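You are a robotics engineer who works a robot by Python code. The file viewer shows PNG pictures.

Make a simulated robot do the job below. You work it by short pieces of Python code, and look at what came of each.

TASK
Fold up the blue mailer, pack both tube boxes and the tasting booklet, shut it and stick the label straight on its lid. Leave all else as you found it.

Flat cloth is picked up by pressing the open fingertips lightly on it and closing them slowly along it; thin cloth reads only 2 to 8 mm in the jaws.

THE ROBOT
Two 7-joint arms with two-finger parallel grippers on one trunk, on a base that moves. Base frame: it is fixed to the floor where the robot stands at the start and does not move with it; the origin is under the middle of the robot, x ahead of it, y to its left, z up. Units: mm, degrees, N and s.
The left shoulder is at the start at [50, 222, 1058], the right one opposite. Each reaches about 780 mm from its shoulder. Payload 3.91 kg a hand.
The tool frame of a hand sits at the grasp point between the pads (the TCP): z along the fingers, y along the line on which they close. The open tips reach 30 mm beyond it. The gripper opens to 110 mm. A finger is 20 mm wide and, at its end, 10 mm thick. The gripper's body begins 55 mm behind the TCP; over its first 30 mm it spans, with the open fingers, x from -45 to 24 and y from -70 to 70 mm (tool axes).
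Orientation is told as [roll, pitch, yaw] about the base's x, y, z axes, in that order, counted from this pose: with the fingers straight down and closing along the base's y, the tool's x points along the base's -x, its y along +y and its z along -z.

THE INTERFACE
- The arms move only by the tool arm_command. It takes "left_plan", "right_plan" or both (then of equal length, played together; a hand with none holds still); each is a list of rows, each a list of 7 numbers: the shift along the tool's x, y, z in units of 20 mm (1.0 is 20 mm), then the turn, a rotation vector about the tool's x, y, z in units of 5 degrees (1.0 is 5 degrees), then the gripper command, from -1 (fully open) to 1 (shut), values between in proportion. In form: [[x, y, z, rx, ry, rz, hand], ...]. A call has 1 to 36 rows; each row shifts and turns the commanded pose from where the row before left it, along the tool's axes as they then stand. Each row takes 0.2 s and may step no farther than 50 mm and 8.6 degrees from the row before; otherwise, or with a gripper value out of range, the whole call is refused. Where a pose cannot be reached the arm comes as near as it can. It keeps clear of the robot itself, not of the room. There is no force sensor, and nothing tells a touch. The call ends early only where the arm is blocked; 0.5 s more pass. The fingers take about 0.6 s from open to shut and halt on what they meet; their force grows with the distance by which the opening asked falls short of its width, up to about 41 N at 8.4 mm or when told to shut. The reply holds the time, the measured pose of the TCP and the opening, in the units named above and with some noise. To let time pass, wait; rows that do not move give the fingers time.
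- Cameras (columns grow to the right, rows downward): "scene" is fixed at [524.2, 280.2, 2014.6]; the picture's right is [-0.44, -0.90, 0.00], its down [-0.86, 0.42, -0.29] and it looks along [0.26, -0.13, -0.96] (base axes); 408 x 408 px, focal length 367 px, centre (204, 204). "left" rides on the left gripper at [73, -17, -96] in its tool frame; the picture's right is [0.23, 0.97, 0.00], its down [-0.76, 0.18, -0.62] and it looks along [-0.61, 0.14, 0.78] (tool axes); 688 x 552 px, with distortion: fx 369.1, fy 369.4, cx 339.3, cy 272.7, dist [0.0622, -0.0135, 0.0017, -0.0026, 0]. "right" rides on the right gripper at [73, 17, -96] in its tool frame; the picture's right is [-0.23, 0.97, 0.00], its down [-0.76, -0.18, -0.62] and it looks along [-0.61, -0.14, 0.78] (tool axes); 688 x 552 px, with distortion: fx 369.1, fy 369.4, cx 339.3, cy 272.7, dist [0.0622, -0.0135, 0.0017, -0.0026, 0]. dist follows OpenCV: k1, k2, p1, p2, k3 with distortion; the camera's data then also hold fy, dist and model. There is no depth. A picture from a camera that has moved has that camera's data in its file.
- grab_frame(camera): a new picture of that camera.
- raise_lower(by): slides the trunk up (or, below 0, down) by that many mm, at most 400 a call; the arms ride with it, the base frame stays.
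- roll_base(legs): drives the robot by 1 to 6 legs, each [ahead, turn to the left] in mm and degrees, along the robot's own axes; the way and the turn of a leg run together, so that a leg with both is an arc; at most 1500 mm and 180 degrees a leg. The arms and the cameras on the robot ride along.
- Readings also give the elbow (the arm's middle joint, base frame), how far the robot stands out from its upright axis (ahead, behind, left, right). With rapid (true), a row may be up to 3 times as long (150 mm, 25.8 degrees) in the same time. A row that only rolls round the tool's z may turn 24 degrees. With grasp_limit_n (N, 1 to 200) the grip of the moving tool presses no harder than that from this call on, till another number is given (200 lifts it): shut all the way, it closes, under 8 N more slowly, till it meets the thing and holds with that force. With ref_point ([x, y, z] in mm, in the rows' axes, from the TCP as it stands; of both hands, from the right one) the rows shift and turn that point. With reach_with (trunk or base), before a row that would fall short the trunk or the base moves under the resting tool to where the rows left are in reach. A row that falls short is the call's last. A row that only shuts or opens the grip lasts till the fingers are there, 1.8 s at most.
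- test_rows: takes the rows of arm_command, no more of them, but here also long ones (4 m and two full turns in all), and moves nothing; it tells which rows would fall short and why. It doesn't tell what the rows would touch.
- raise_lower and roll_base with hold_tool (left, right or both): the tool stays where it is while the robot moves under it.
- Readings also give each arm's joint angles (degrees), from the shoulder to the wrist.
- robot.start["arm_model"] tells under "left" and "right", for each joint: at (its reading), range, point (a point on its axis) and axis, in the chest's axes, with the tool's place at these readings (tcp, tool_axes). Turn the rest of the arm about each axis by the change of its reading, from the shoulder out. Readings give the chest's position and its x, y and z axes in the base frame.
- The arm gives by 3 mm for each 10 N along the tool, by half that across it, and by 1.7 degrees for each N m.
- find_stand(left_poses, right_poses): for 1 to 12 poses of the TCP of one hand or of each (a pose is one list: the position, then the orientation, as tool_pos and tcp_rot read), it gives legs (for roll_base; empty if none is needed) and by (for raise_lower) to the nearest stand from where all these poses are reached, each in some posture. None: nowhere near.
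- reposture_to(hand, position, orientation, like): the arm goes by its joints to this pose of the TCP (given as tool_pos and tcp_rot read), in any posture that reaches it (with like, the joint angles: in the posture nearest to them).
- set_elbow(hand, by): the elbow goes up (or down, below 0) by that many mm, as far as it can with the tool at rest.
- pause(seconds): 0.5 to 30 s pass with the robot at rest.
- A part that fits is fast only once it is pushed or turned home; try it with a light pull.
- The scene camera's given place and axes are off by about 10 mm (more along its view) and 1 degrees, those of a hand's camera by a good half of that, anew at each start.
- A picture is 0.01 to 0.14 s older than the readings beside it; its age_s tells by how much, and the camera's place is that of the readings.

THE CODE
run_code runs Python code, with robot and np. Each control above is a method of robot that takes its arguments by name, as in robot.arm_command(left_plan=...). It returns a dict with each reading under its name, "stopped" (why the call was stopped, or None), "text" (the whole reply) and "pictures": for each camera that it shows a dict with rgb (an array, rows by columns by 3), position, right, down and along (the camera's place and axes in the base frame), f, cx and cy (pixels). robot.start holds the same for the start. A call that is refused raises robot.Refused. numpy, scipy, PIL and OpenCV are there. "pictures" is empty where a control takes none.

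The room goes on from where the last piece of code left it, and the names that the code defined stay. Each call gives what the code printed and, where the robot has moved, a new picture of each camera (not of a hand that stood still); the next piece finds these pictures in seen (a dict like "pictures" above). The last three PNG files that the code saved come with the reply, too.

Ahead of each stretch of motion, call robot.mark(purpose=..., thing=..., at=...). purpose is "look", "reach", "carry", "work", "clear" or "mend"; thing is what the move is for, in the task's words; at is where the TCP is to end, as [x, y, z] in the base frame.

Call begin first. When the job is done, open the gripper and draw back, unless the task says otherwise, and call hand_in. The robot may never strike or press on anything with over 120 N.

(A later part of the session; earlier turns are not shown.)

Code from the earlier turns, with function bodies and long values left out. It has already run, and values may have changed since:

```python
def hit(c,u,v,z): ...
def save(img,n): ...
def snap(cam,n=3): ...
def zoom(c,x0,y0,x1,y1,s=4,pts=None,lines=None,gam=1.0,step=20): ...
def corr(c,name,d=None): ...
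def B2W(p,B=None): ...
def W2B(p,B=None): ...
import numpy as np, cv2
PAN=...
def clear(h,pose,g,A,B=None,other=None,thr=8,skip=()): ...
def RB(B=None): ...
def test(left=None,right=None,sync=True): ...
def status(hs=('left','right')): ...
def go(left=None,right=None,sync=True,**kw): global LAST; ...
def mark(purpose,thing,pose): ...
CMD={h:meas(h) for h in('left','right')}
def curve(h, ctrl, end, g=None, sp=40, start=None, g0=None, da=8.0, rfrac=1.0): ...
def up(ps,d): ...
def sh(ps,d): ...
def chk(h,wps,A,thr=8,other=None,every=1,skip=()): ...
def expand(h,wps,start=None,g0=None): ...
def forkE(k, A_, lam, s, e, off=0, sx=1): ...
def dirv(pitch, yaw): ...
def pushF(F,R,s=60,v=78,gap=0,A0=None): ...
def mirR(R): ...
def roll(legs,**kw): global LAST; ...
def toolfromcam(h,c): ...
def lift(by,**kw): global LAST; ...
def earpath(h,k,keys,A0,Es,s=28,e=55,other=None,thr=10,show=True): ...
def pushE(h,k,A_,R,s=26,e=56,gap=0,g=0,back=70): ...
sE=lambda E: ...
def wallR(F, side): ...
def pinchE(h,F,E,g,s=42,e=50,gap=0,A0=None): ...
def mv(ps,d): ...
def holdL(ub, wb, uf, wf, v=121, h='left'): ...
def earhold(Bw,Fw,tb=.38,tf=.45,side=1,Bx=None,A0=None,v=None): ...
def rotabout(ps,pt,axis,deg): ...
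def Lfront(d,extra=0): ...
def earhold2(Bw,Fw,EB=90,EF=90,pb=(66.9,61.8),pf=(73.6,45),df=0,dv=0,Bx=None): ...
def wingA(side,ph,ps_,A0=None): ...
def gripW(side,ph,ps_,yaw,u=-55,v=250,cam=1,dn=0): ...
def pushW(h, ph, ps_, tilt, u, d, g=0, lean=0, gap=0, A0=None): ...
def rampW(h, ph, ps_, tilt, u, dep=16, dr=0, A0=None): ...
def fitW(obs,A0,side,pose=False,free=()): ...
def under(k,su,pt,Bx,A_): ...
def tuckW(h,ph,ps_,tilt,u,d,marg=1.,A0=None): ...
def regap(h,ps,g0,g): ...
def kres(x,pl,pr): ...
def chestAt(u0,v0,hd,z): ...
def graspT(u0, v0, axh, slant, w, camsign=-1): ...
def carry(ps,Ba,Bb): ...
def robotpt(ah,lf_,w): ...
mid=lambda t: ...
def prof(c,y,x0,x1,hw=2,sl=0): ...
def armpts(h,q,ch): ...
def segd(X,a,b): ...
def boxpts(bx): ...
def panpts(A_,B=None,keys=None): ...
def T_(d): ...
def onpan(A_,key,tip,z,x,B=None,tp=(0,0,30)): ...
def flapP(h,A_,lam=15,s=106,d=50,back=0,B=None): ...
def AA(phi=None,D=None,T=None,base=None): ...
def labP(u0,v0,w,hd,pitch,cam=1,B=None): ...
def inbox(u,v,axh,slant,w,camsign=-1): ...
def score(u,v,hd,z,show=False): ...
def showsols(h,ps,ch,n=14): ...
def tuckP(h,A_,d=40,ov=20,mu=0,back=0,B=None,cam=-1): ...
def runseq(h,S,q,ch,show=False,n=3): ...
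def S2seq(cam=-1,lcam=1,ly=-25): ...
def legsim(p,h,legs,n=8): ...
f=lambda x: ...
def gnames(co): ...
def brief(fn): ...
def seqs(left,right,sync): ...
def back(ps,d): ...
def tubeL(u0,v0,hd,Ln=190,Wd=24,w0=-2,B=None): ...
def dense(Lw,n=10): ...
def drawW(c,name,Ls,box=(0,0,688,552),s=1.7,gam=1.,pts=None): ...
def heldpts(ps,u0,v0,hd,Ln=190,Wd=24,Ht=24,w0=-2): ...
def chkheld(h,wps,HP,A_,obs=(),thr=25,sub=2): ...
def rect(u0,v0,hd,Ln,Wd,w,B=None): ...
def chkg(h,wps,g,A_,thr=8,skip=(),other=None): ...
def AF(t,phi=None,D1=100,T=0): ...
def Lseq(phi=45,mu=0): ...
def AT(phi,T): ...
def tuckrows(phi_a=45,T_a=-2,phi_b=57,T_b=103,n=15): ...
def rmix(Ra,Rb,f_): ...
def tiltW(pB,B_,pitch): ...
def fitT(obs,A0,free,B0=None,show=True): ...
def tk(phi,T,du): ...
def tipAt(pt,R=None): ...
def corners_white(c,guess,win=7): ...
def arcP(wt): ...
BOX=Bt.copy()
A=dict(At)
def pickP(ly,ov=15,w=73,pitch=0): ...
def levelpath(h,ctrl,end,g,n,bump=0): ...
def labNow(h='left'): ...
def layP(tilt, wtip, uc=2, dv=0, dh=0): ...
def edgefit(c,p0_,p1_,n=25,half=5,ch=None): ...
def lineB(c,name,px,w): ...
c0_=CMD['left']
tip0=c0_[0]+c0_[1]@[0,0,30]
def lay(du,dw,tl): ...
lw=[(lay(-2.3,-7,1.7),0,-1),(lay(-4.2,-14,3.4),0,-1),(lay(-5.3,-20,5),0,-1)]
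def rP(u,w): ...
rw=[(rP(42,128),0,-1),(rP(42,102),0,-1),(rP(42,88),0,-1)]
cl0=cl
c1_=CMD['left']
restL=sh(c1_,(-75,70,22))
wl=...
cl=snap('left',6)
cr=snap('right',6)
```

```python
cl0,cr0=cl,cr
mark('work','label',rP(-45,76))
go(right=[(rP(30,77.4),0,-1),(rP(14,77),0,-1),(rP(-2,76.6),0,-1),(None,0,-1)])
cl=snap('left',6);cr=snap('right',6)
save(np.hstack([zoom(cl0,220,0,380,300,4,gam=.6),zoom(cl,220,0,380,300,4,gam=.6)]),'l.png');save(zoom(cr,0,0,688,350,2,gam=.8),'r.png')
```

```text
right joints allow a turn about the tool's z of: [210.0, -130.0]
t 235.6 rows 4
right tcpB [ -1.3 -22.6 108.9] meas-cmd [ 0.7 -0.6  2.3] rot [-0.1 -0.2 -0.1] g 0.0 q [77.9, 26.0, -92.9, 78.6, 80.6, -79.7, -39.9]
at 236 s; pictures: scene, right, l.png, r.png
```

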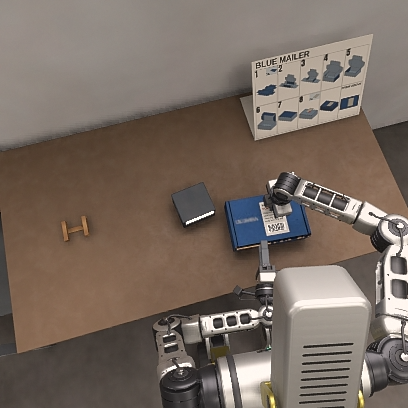

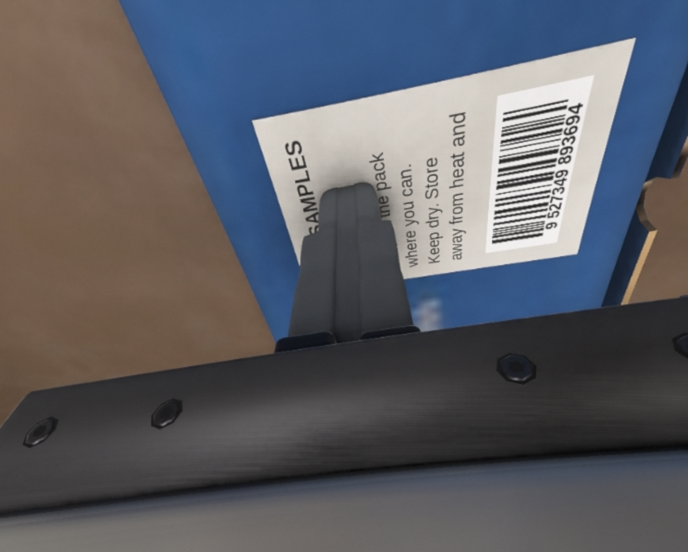

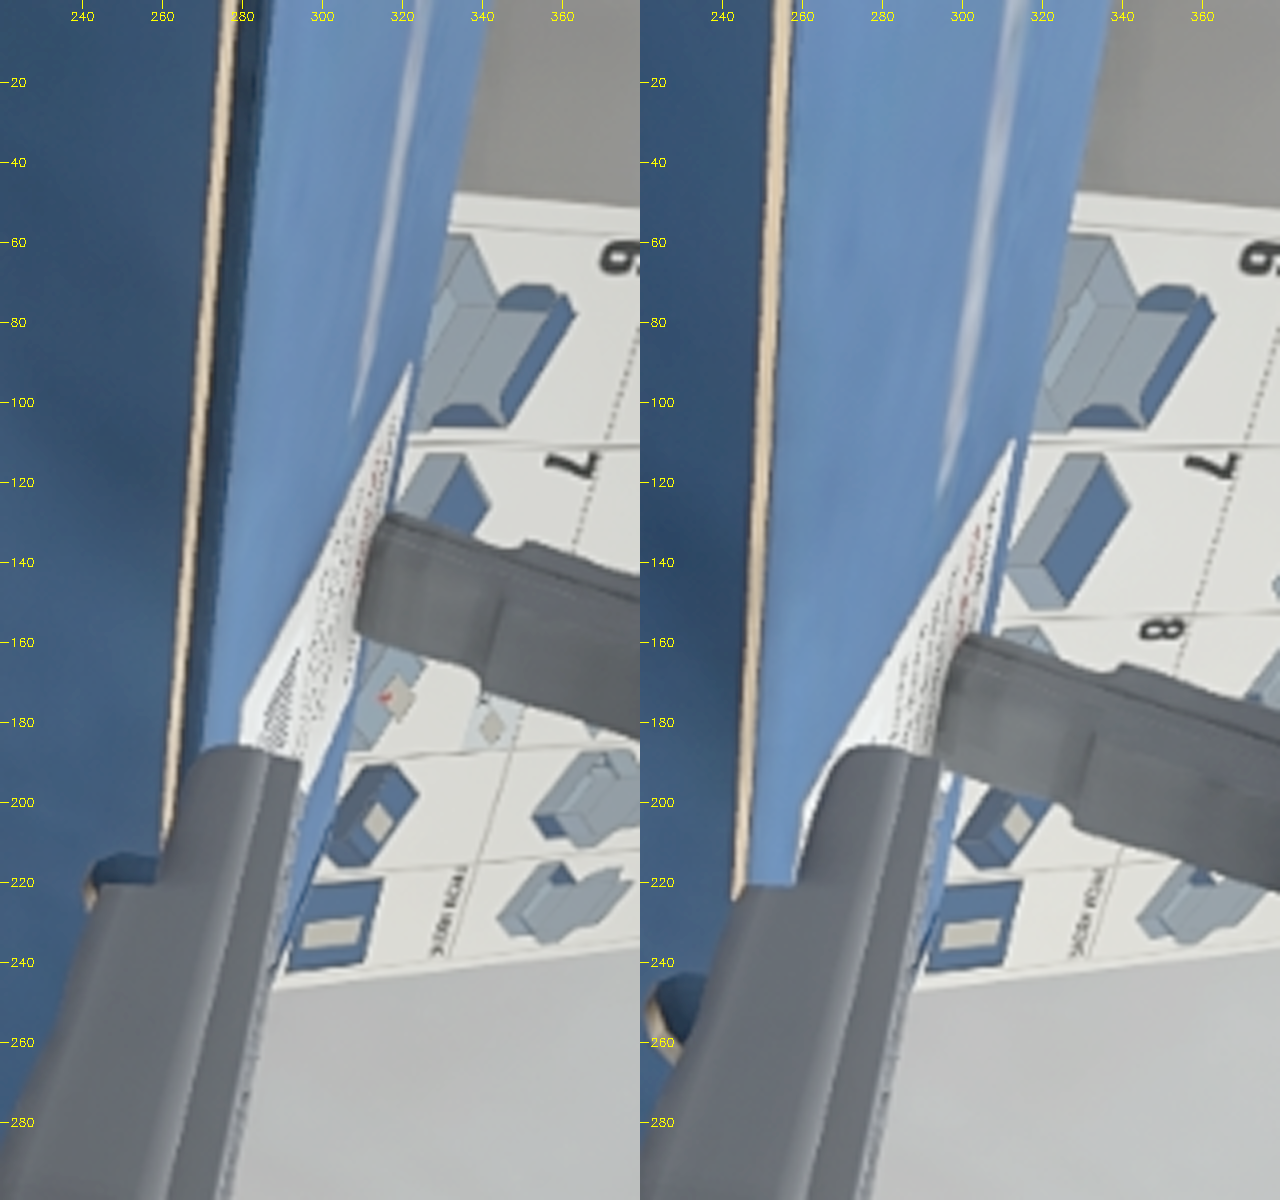

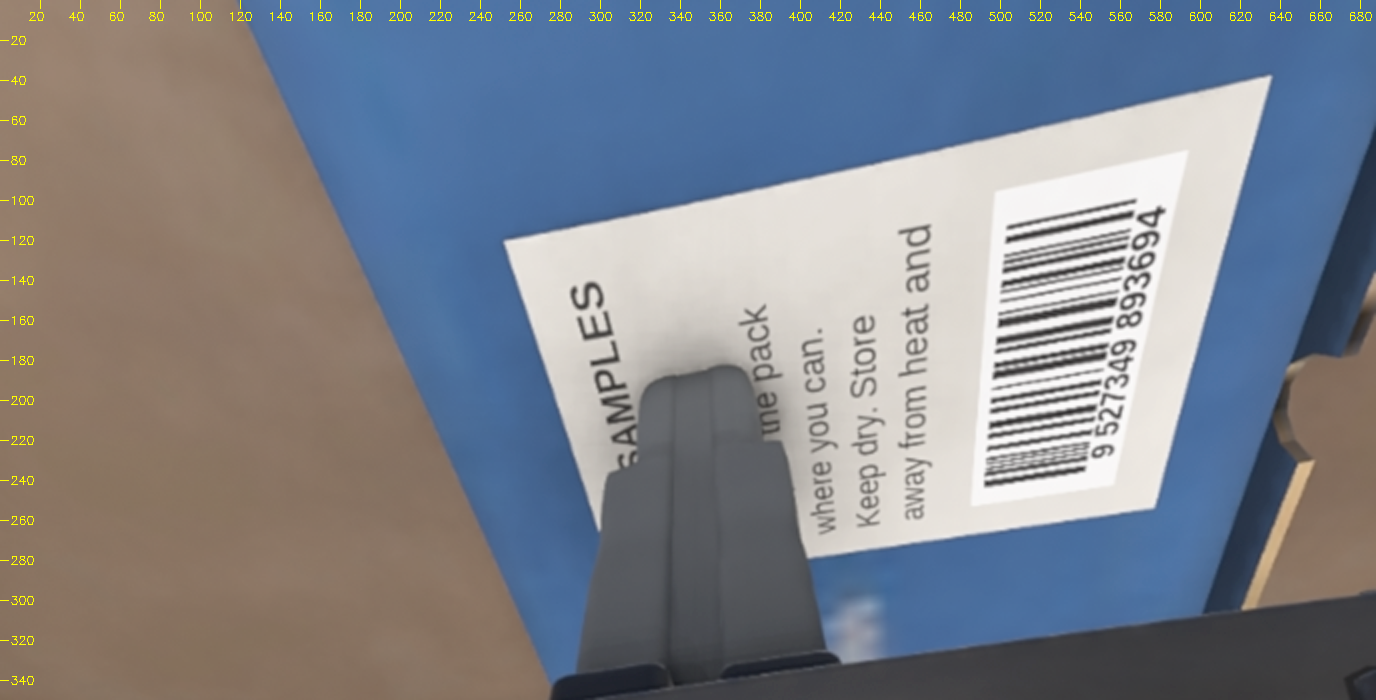

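```python
ccr=corr(cr,'right')
Q={k:W2B(hit(ccr,*p_,782+w_)) for k,(p_,w_) in dict(fr=((252,120),79.3),nr=((636,37.5),77),nl=((577.5,254),77)).items()};print({k:v.round(1) for k,v in Q.items()})
print('lid back',lineB(cr,'right',edgefit(cr,(121,5),(270,330)),80.5),'label far',lineB(cr,'right',edgefit(cr,(254,125),(297,258)),79.5),'label right',lineB(cr,'right',edgefit(cr,(260,118.5),(628,39)),78),'near',lineB(cr,'right',edgefit(cr,(634.5,43),(579,248)),77))
print('notch',[W2B(hit(ccr,x_,y_,782+78)).round(1) for x_,y_ in((674,177),(652,231))])
ax_=Q['nr']-Q['fr'];cen=(Q['fr']+Q['nl'])/2;print(np.linalg.norm(ax_[:2]),np.linalg.norm((Q['nl']-Q['nr'])[:2]),cen)
save(zoom(snap('scene',10),210,170,330,270,9,gam=.7,step=5),'s.png')
```

```text
{'fr': array([ 23. , -60.8,  79.3]), 'nr': array([-88.6, -56.3,  77. ]), 'nl': array([-85.9,  18.3,  77. ])}
lid back (array([ 47.1, -43.9]), np.float64(-2.18), np.float64(0.1)) label far (array([ 24.1, -34.8]), np.float64(-1.97), np.float64(0.6)) label right (array([-35.4, -58.5]), np.float64(-1.91), np.float64(0.1)) near (array([-87.2, -24. ]), np.float64(-2.2), np.float64(0.1))
notch [array([-110.8,   -9.9,   78. ]), array([-109.9,   12. ,   78. ])]
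111.66319376483895 74.6809456659314 [-31.45067338 -21.22266489  78.15      ]
at 236 s; pictures: s.png
```

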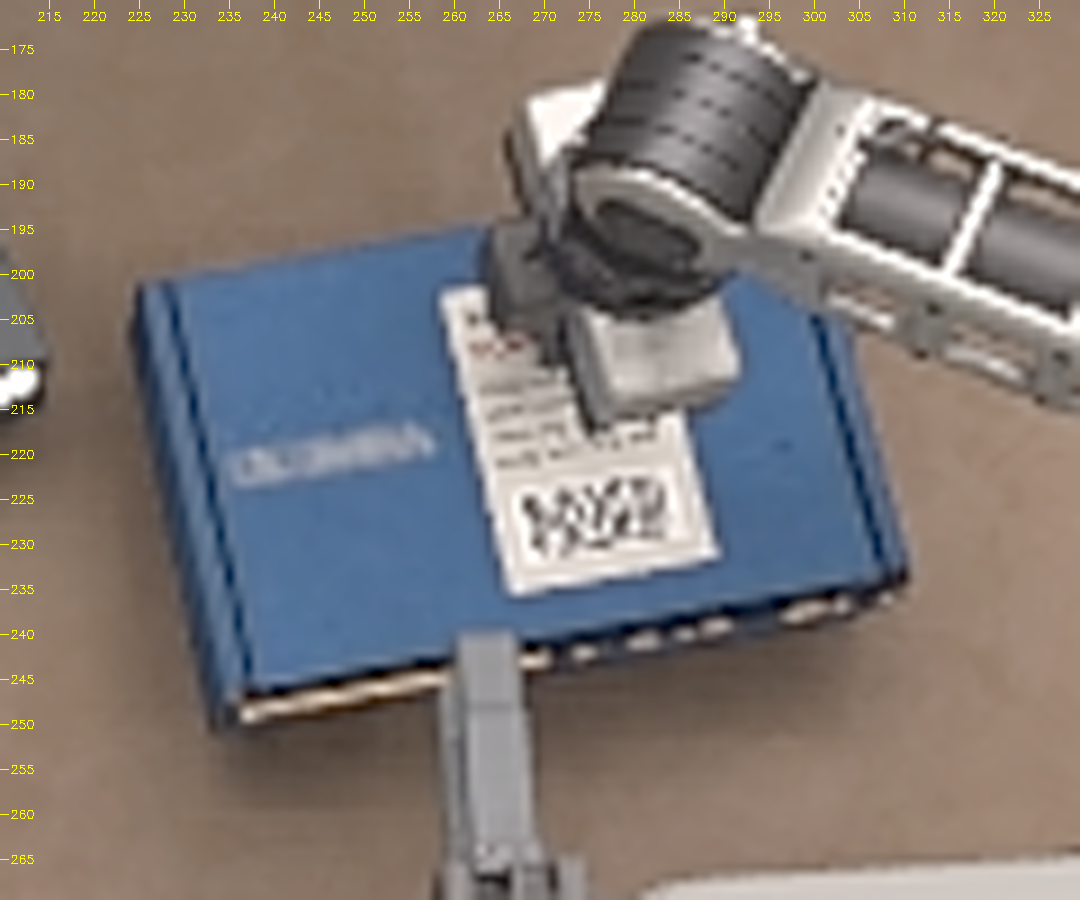

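```python
def rQ(u,w): return inbox(u,-21.5,90,0,w)
d1=[(rQ(-4,84),0,-1),(rQ(-31,84),0,-1),(rQ(-32,79),0,-1),(rQ(-32,75),0,-1),(None,0,-1)]
print(clear('right',rQ(-70,72),0,{k:0 for k in A},thr=1,skip=tuple(PAN),other=(CMD['left'],40)))
cl0=cl
mark('work','label',rQ(-32,75))
go(right=d1)
cl=snap('left',6);cr=snap('right',6)
save(np.hstack([zoom(cl0,220,0,380,300,4,gam=.6),zoom(cl,220,0,380,300,4,gam=.6)]),'l.png');save(zoom(cr,0,0,688,350,2,gam=.8),'r.png')
```

```text
{'body:other': 16.0}
right joints allow a turn about the tool's z of: [210.0, -130.0]
t 236.7 rows 5
right tcpB [-31.8 -21.1 107.1] meas-cmd [0.2 0.4 2.1] rot [0. 0. 0.] g 0.0 q [77.0, 29.7, -93.1, 87.4, 79.1, -80.1, -34.6]
at 237 s; pictures: scene, right, l.png, r.png
```

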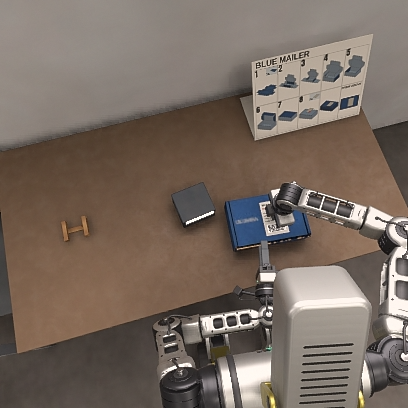

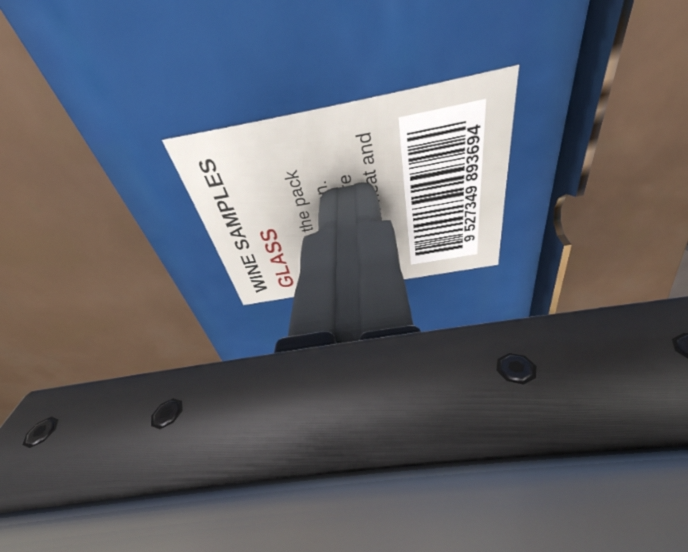

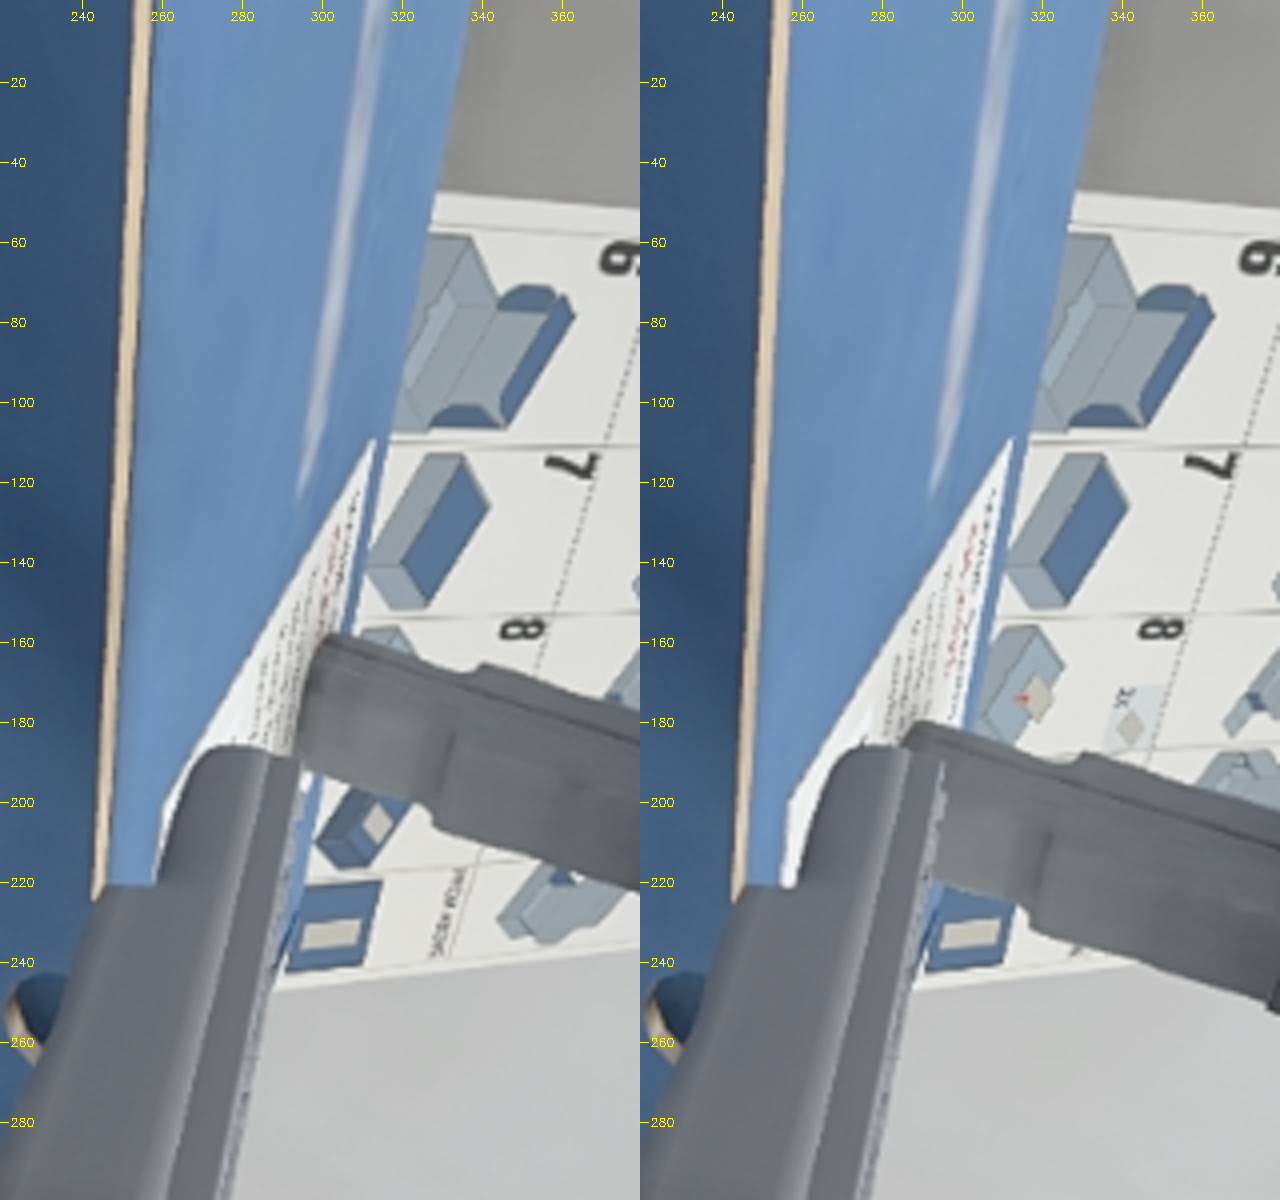

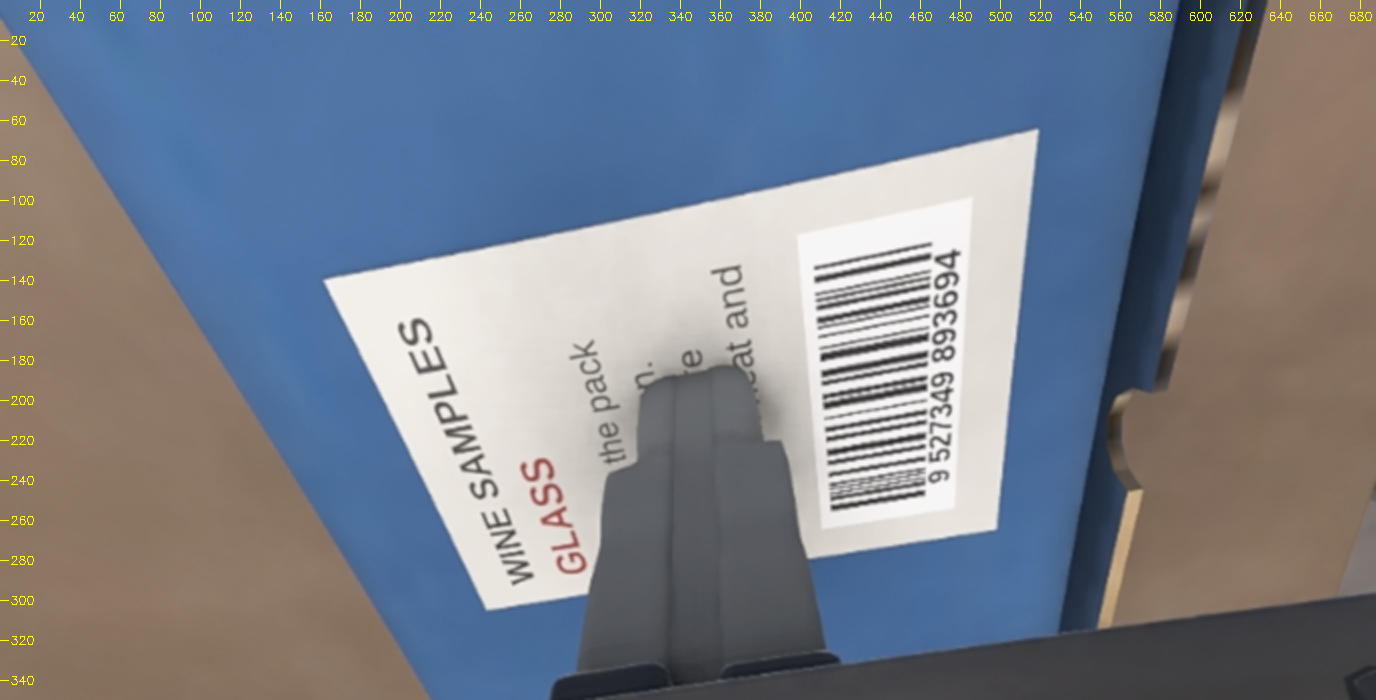

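```python
d2=[(rQ(-35,82),0,-1),(rQ(-68,82),0,-1),(rQ(-69,77),0,-1),(rQ(-69,73.2),0,-1),(None,0,-1)]
cl0=cl
mark('work','label',rQ(-69,73.2))
go(right=d2)
cl=snap('left',6);cr=snap('right',6)
save(np.hstack([zoom(cl0,220,0,380,300,4,gam=.6),zoom(cl,220,0,380,300,4,gam=.6)]),'l.png');save(zoom(cr,0,0,688,350,2,gam=.8),'r.png')
```

```text
right joints allow a turn about the tool's z of: [200.0, -140.0]
t 238.0 rows 5
right tcpB [-71.3 -21.8 106.1] meas-cmd [-2.3 -0.3  2.9] rot [ 0.  -0.1  0. ] g 0.0 q [77.2, 33.8, -95.2, 97.7, 77.6, -79.3, -28.0]
at 238 s; pictures: scene, right, l.png, r.png
```

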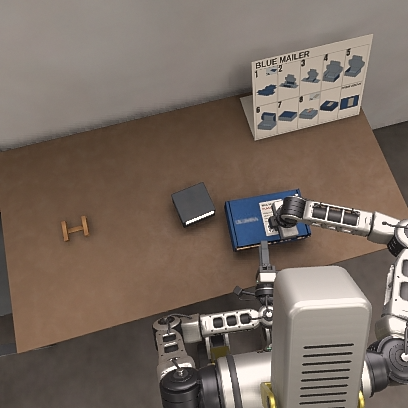

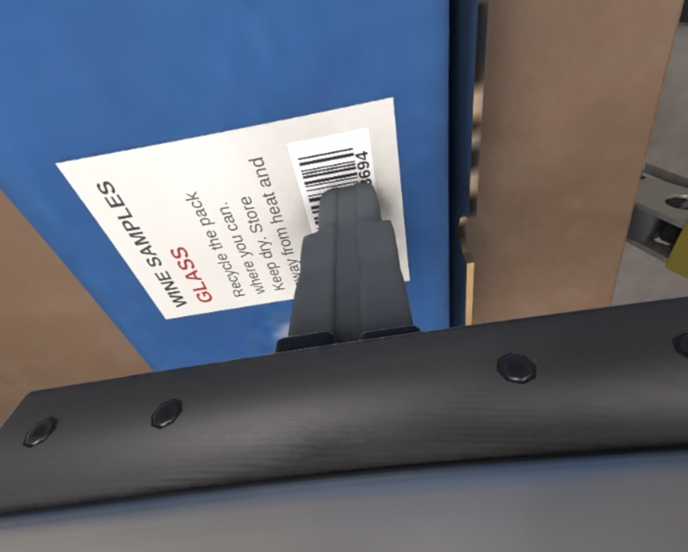

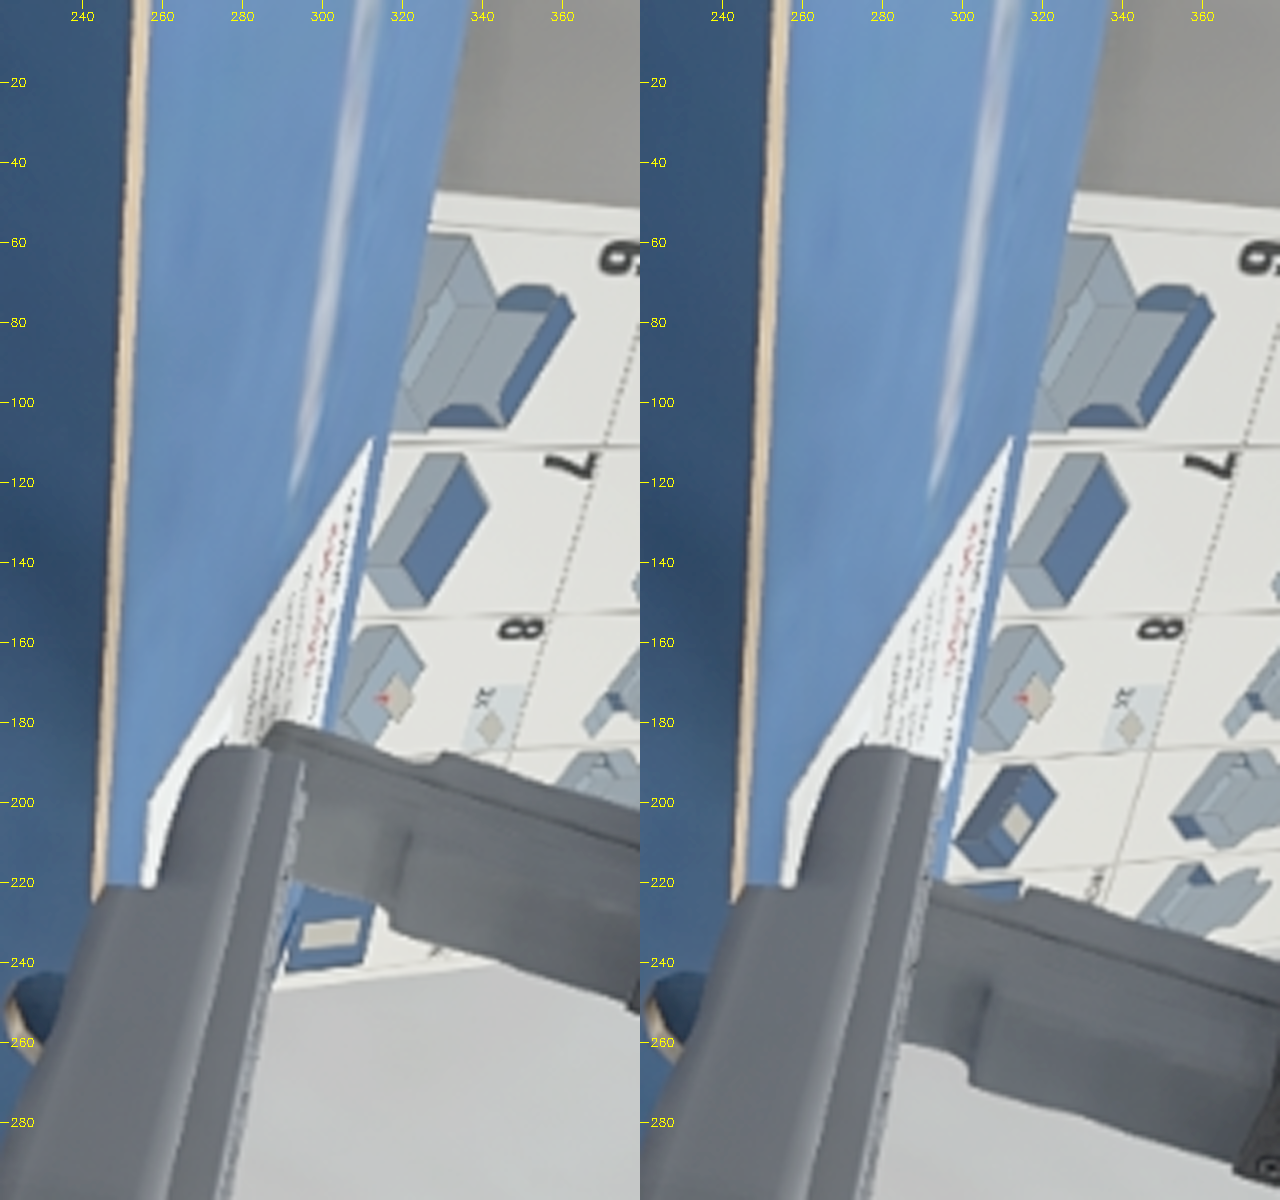

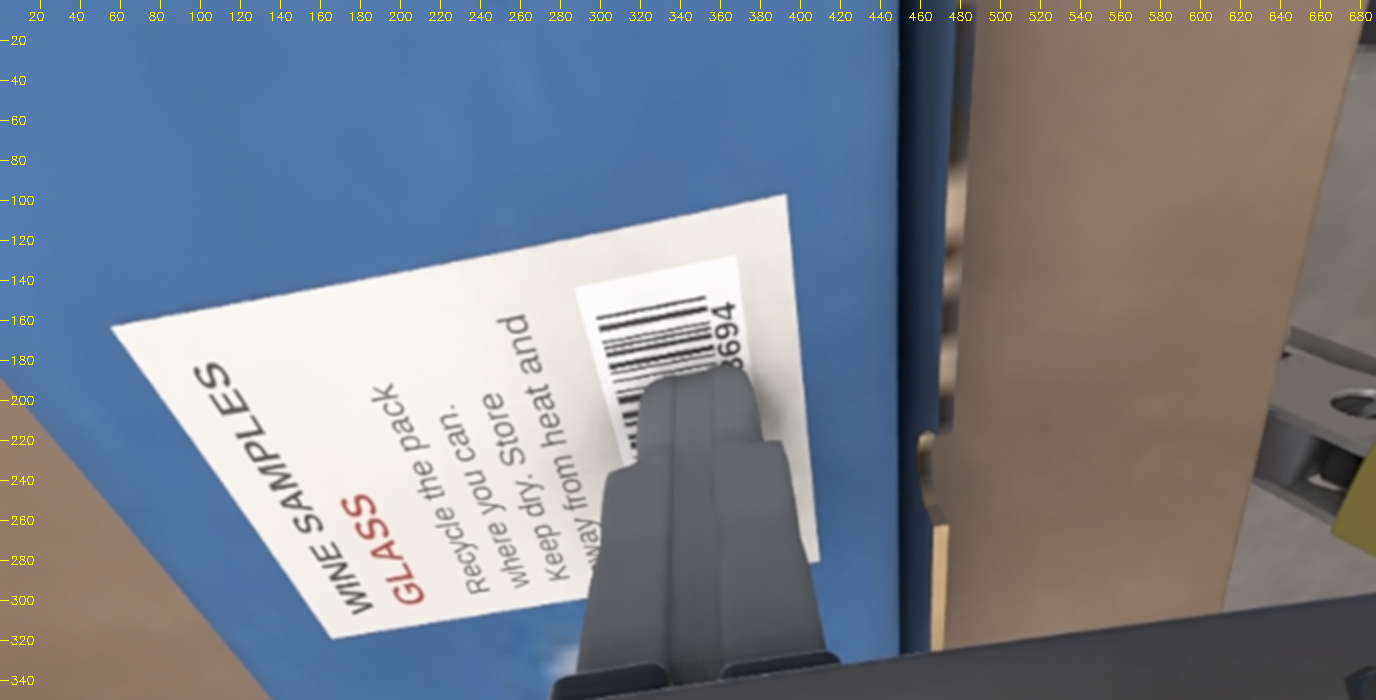

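```python
go(right=[(rQ(-69,71),0,-1)])
cl1=snap('left',5)
endR=inbox(-60,-215,75,0,215)
wr=[(rQ(-69,90),0,-1)]+curve('right',[B2W([-65,-25,200])],endR,70,sp=45,start=rQ(-69,90),g0=0)
endL=sh(CMD['left'],(-10,120,70));endL=rotabout(endL,endL[0],RB()@[0,1,0],14)
wl=curve('left',[sh(CMD['left'],(-10,50,45))[0]],endL,70,sp=40)
Bf=BOX.copy();Bf[:3]=B2W([-31.5,0,0]);Bf[3]-=2.2
for h,w_ in(('right',wr),('left',wl)):
    for i,(ps,g) in enumerate(expand(h,w_)):
        c_=clear(h,ps,g,A,B=Bf,thr=14,skip=('label','book','red','yel'))
        if c_: print(h,i,c_)
test(left=wl,right=wr)
save(np.hstack([zoom(cl,220,0,380,300,4,gam=.6),zoom(cl1,220,0,380,300,4,gam=.6)]),'l.png')
```

```text
right joints allow a turn about the tool's z of: [200.0, -140.0]
t 238.4 rows 1
right tcpB [-71.3 -21.8 106. ] meas-cmd [-2.3 -0.3  5. ] rot [ 0.  -0.1  0. ] g 0.0 q [77.1, 33.8, -95.2, 97.7, 77.5, -79.3, -28.0]
right 0 {'f+:lid': 8.5, 'f-:lid': 8.5}
7 rows: every row is in reach
at 238 s; pictures: scene, l.png
```

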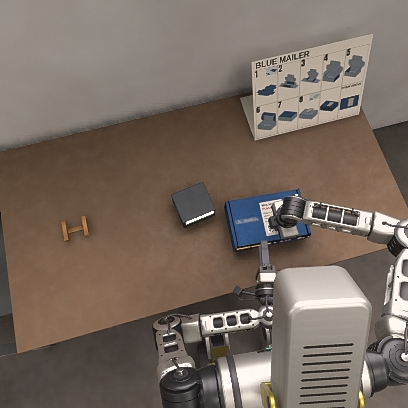

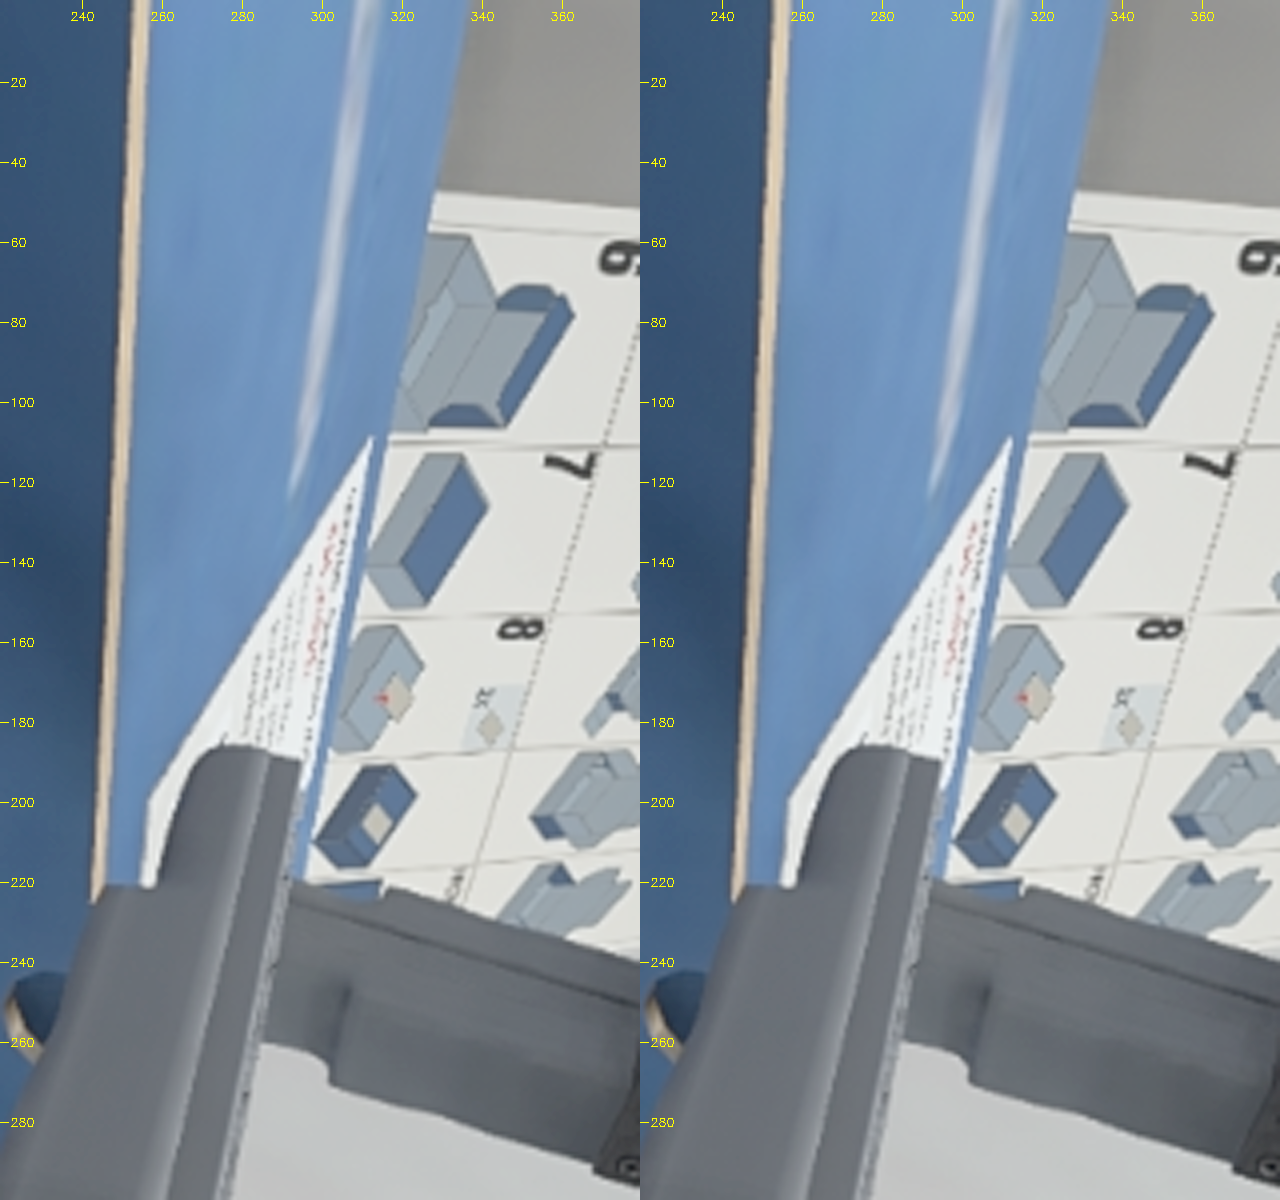

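```python
endR=inbox(-40,-170,80,0,215)
wr=[(rQ(-69,90),0,-1)]+curve('right',[B2W([-65,-25,200])],endR,110,sp=45,start=rQ(-69,90),g0=0)
endL=sh(CMD['left'],(-10,120,80));endL=rotabout(endL,endL[0],RB()@[0,1,0],14)
wl=curve('left',[sh(CMD['left'],(-10,50,55))[0]],endL,110,sp=40)
for h,w_ in(('right',wr),('left',wl)):
    for i,(ps,g) in enumerate(expand(h,w_)):
        c_=clear(h,ps,g,A,B=Bf,thr=14,skip=('label','book','red','yel'))
        if c_: print(h,i,c_)
test(left=wl,right=wr)
mark('clear','blue mailer',endR)
go(left=wl,right=wr)
cl=snap('left',5);cr=snap('right',6);cs=snap('scene',14)
save(zoom(cs,0,0,408,408,3),'s.png');save(zoom(cr,100,0,688,360,2.3,gam=.8),'r.png');save(zoom(cs,205,170,330,270,10,gam=.7,step=5),'s2.png')
```

```text
right 0 {'f+:lid': 8.5, 'f-:lid': 8.5}
6 rows: every row is in reach
left joints allow a turn about the tool's z of: [250.0, -90.0]
right joints allow a turn about the tool's z of: [210.0, -130.0]
t 240.1 rows 6
left tcpB [-154.9  173.5  202.5] meas-cmd [-0.7  2.   1.1] rot [ 0.1 -0.1 -0.1] g 110.3 q [23.8, 33.0, -76.3, 143.7, -33.4, -91.0, -19.4]
right tcpB [ -42.2 -169.6  245.4] meas-cmd [-2.2  0.4  0.4] rot [0.  0.2 0.4] g 109.7 q [90.2, 52.3, -85.9, 94.4, 90.7, -94.3, -41.8]
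at 240 s; pictures: scene, right, left, s.png, r.png, s2.png
```

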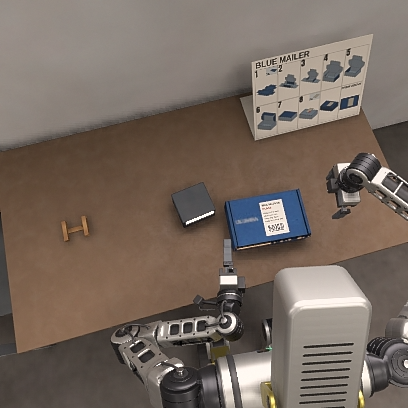

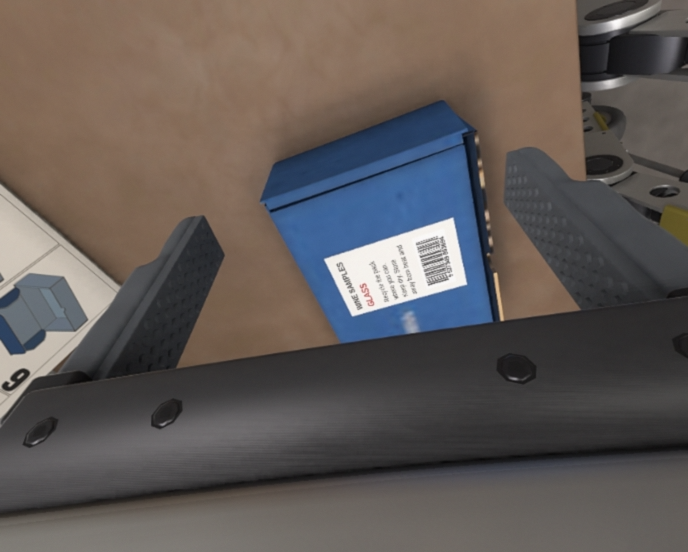

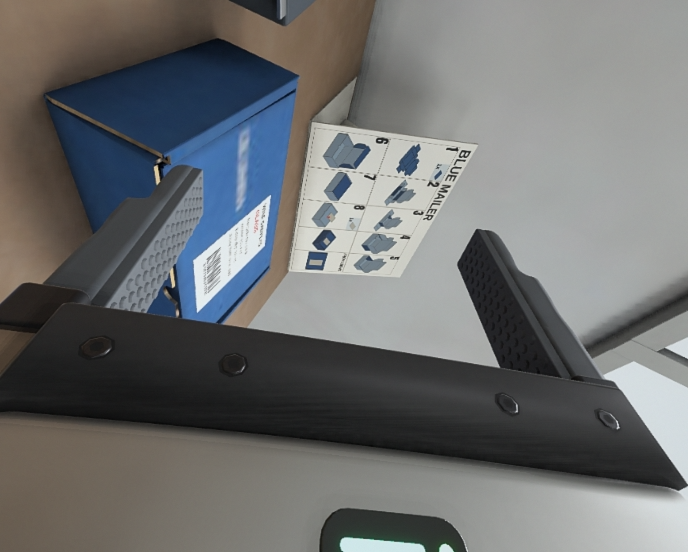

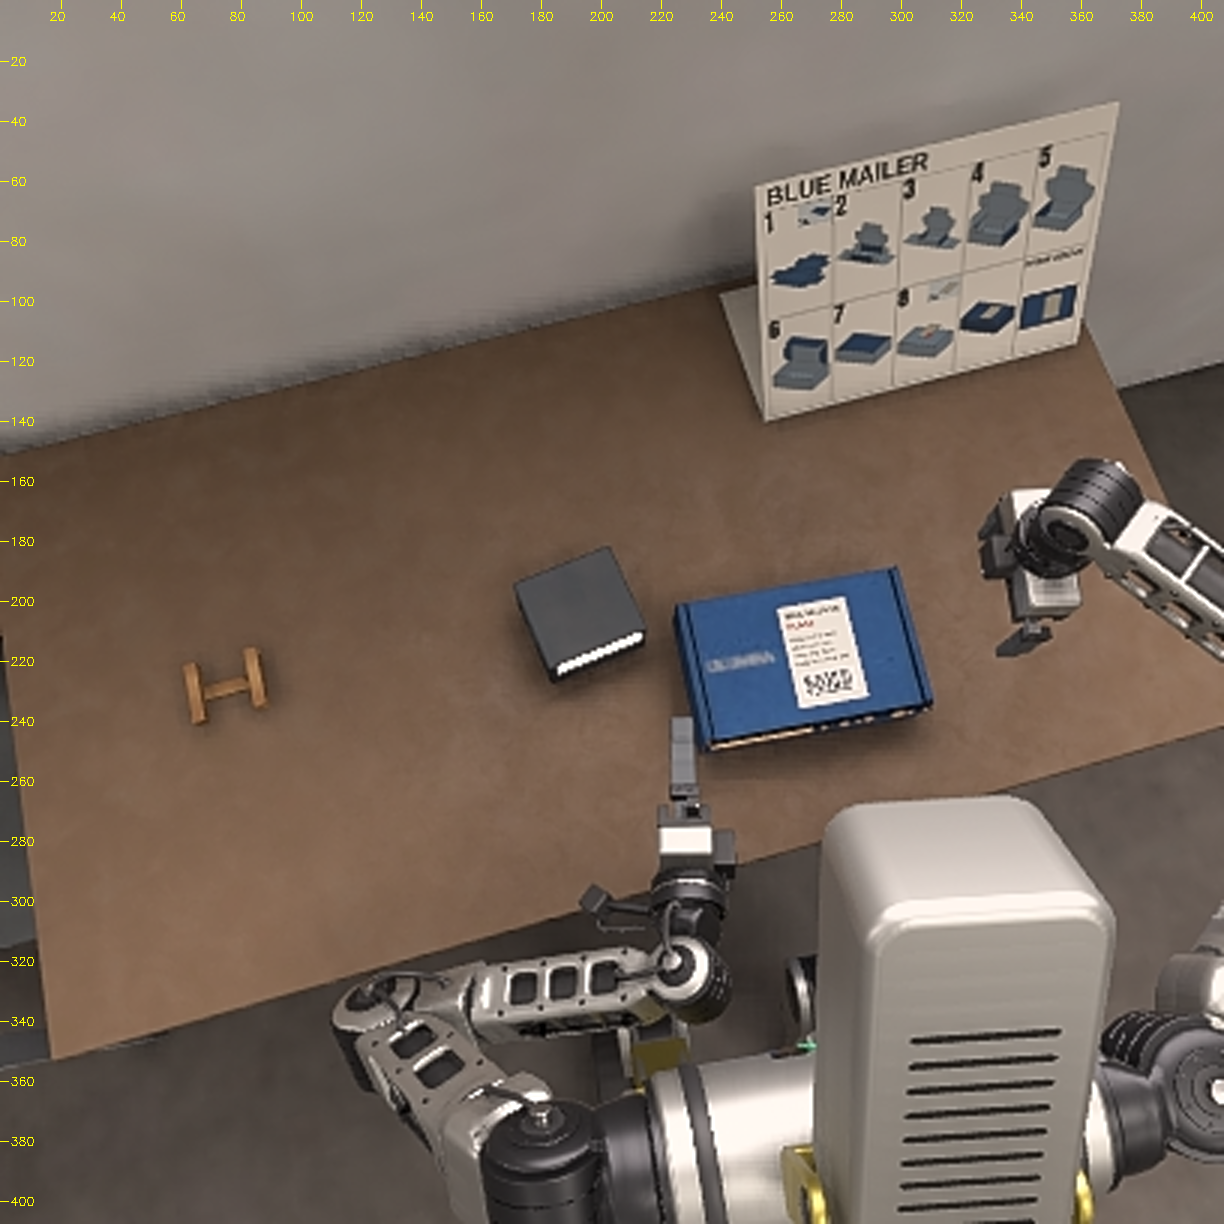

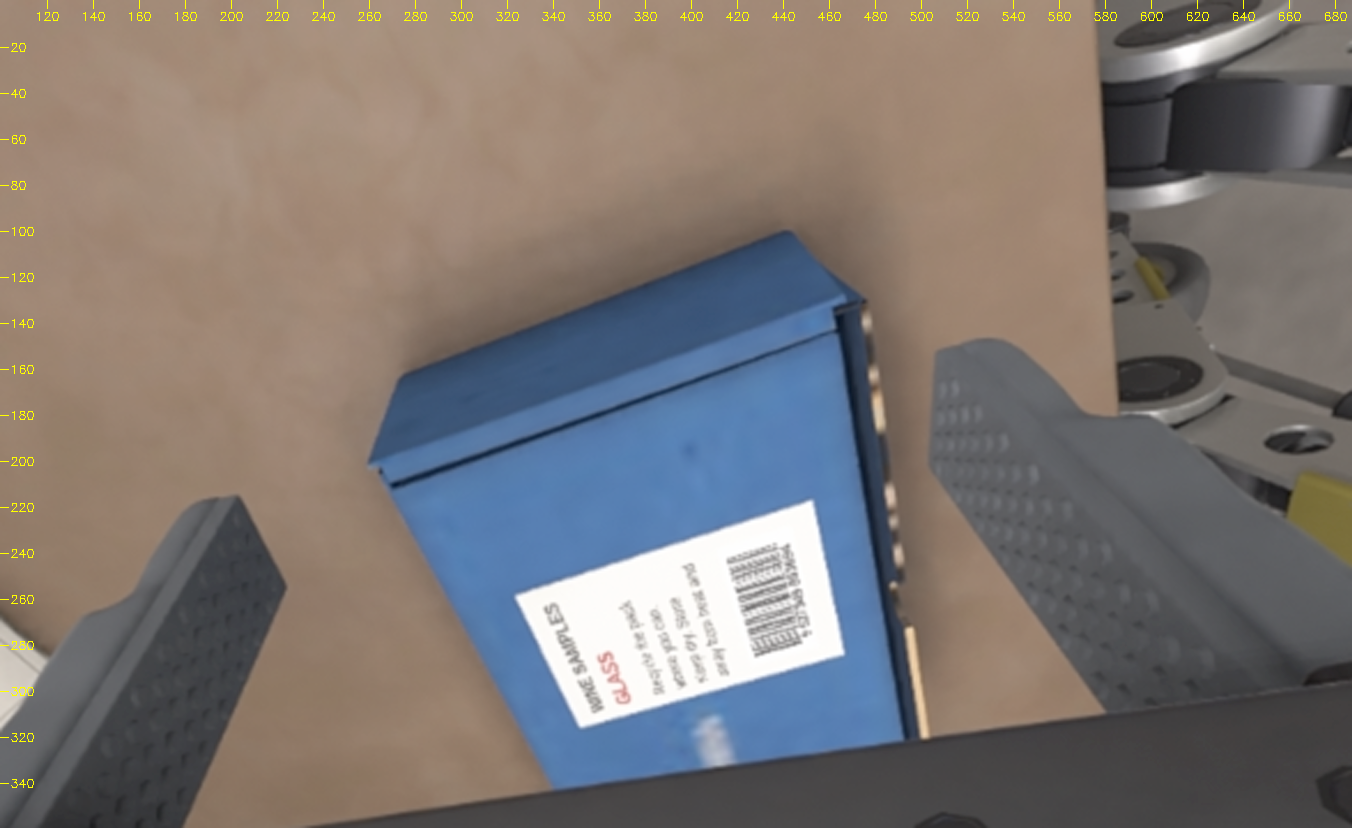

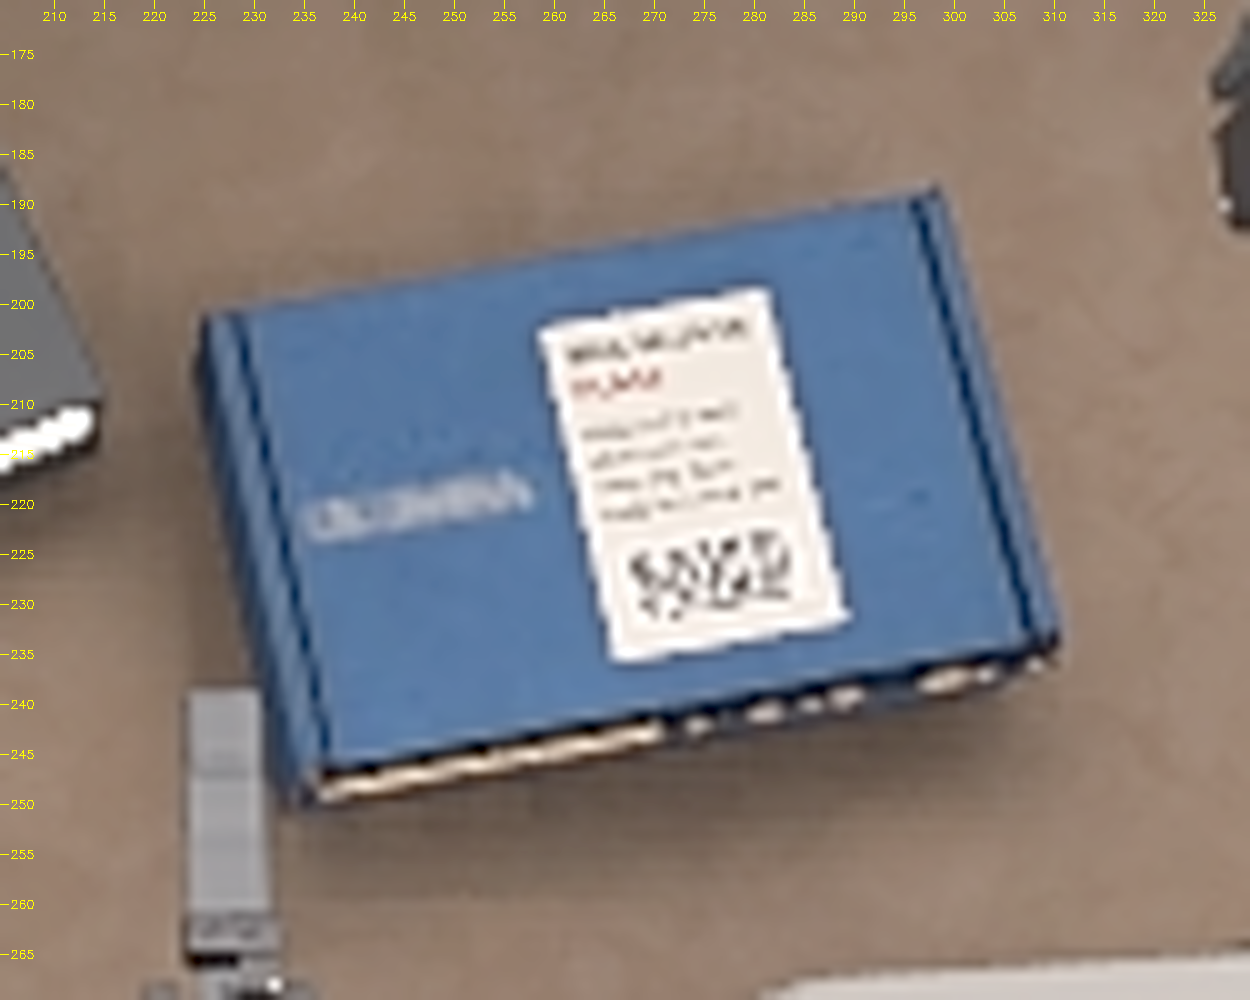

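```python
cr0=cr
robot.pause(seconds=3)
cr=snap('right',8);cs=snap('scene',12)
print('max change of right picture over the box',np.abs(cv2.GaussianBlur(cr['rgb'].astype(np.float32)-cr0['rgb'],(5,5),0))[100:340,255:500].max().round(1))
def wz(u): return 80.7-.045*(47-u)
def lineL(px):
    cc_=corr(cr,'right');Q=[]
    for x_,y_ in px:
        w_=78
        for _ in range(3): q_=W2B(hit(cc_,x_,y_,782+w_));w_=wz(q_[0])
        Q.append(q_[:2])
    Q=np.array(Q);m=Q.mean(0);d_=np.linalg.svd(Q-m)[2][0];return m.round(1),round((np.degrees(np.arctan2(d_[1],d_[0]))+45)%90-45,2)
for nm,a_,b_ in[('lid back',(273,219),(336,336)),('lid front',(465.5,151),(491,316)),('label far',(325,261),(350,312)),('label near',(453.5,221),(465.5,280)),('label right',(328,256.5),(449,218.5)),('label left',(356,314.5),(462,285))]:
    print(nm,lineL(edgefit(cr,a_,b_,half=2.5)))
print('right gap',lineL([(269.5,210.5),(463,143.5)]))
s0=robot.start['pictures']['scene']
save(np.hstack([zoom(s0,0,20,408,360,1.8),zoom(cs,0,20,408,360,1.8)]),'cmp.png')
```

```text
max change of right picture over the box 68.3
lid back (array([ 46.7, -48.6]), np.float64(-2.06))
lid front (array([-106.4,  -29.5]), np.float64(-2.16))
label far (array([ 23.7, -29.3]), np.float64(-2.2))
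label near (array([-89.1, -23.1]), np.float64(-2.13))
label right (array([-35.2, -60.8]), np.float64(-2.63))
label left (array([-31.8,  14.6]), np.float64(-2.88))
right gap (array([ -32.9, -119. ]), np.float64(-3.18))
at 243 s; pictures: scene, cmp.png
```

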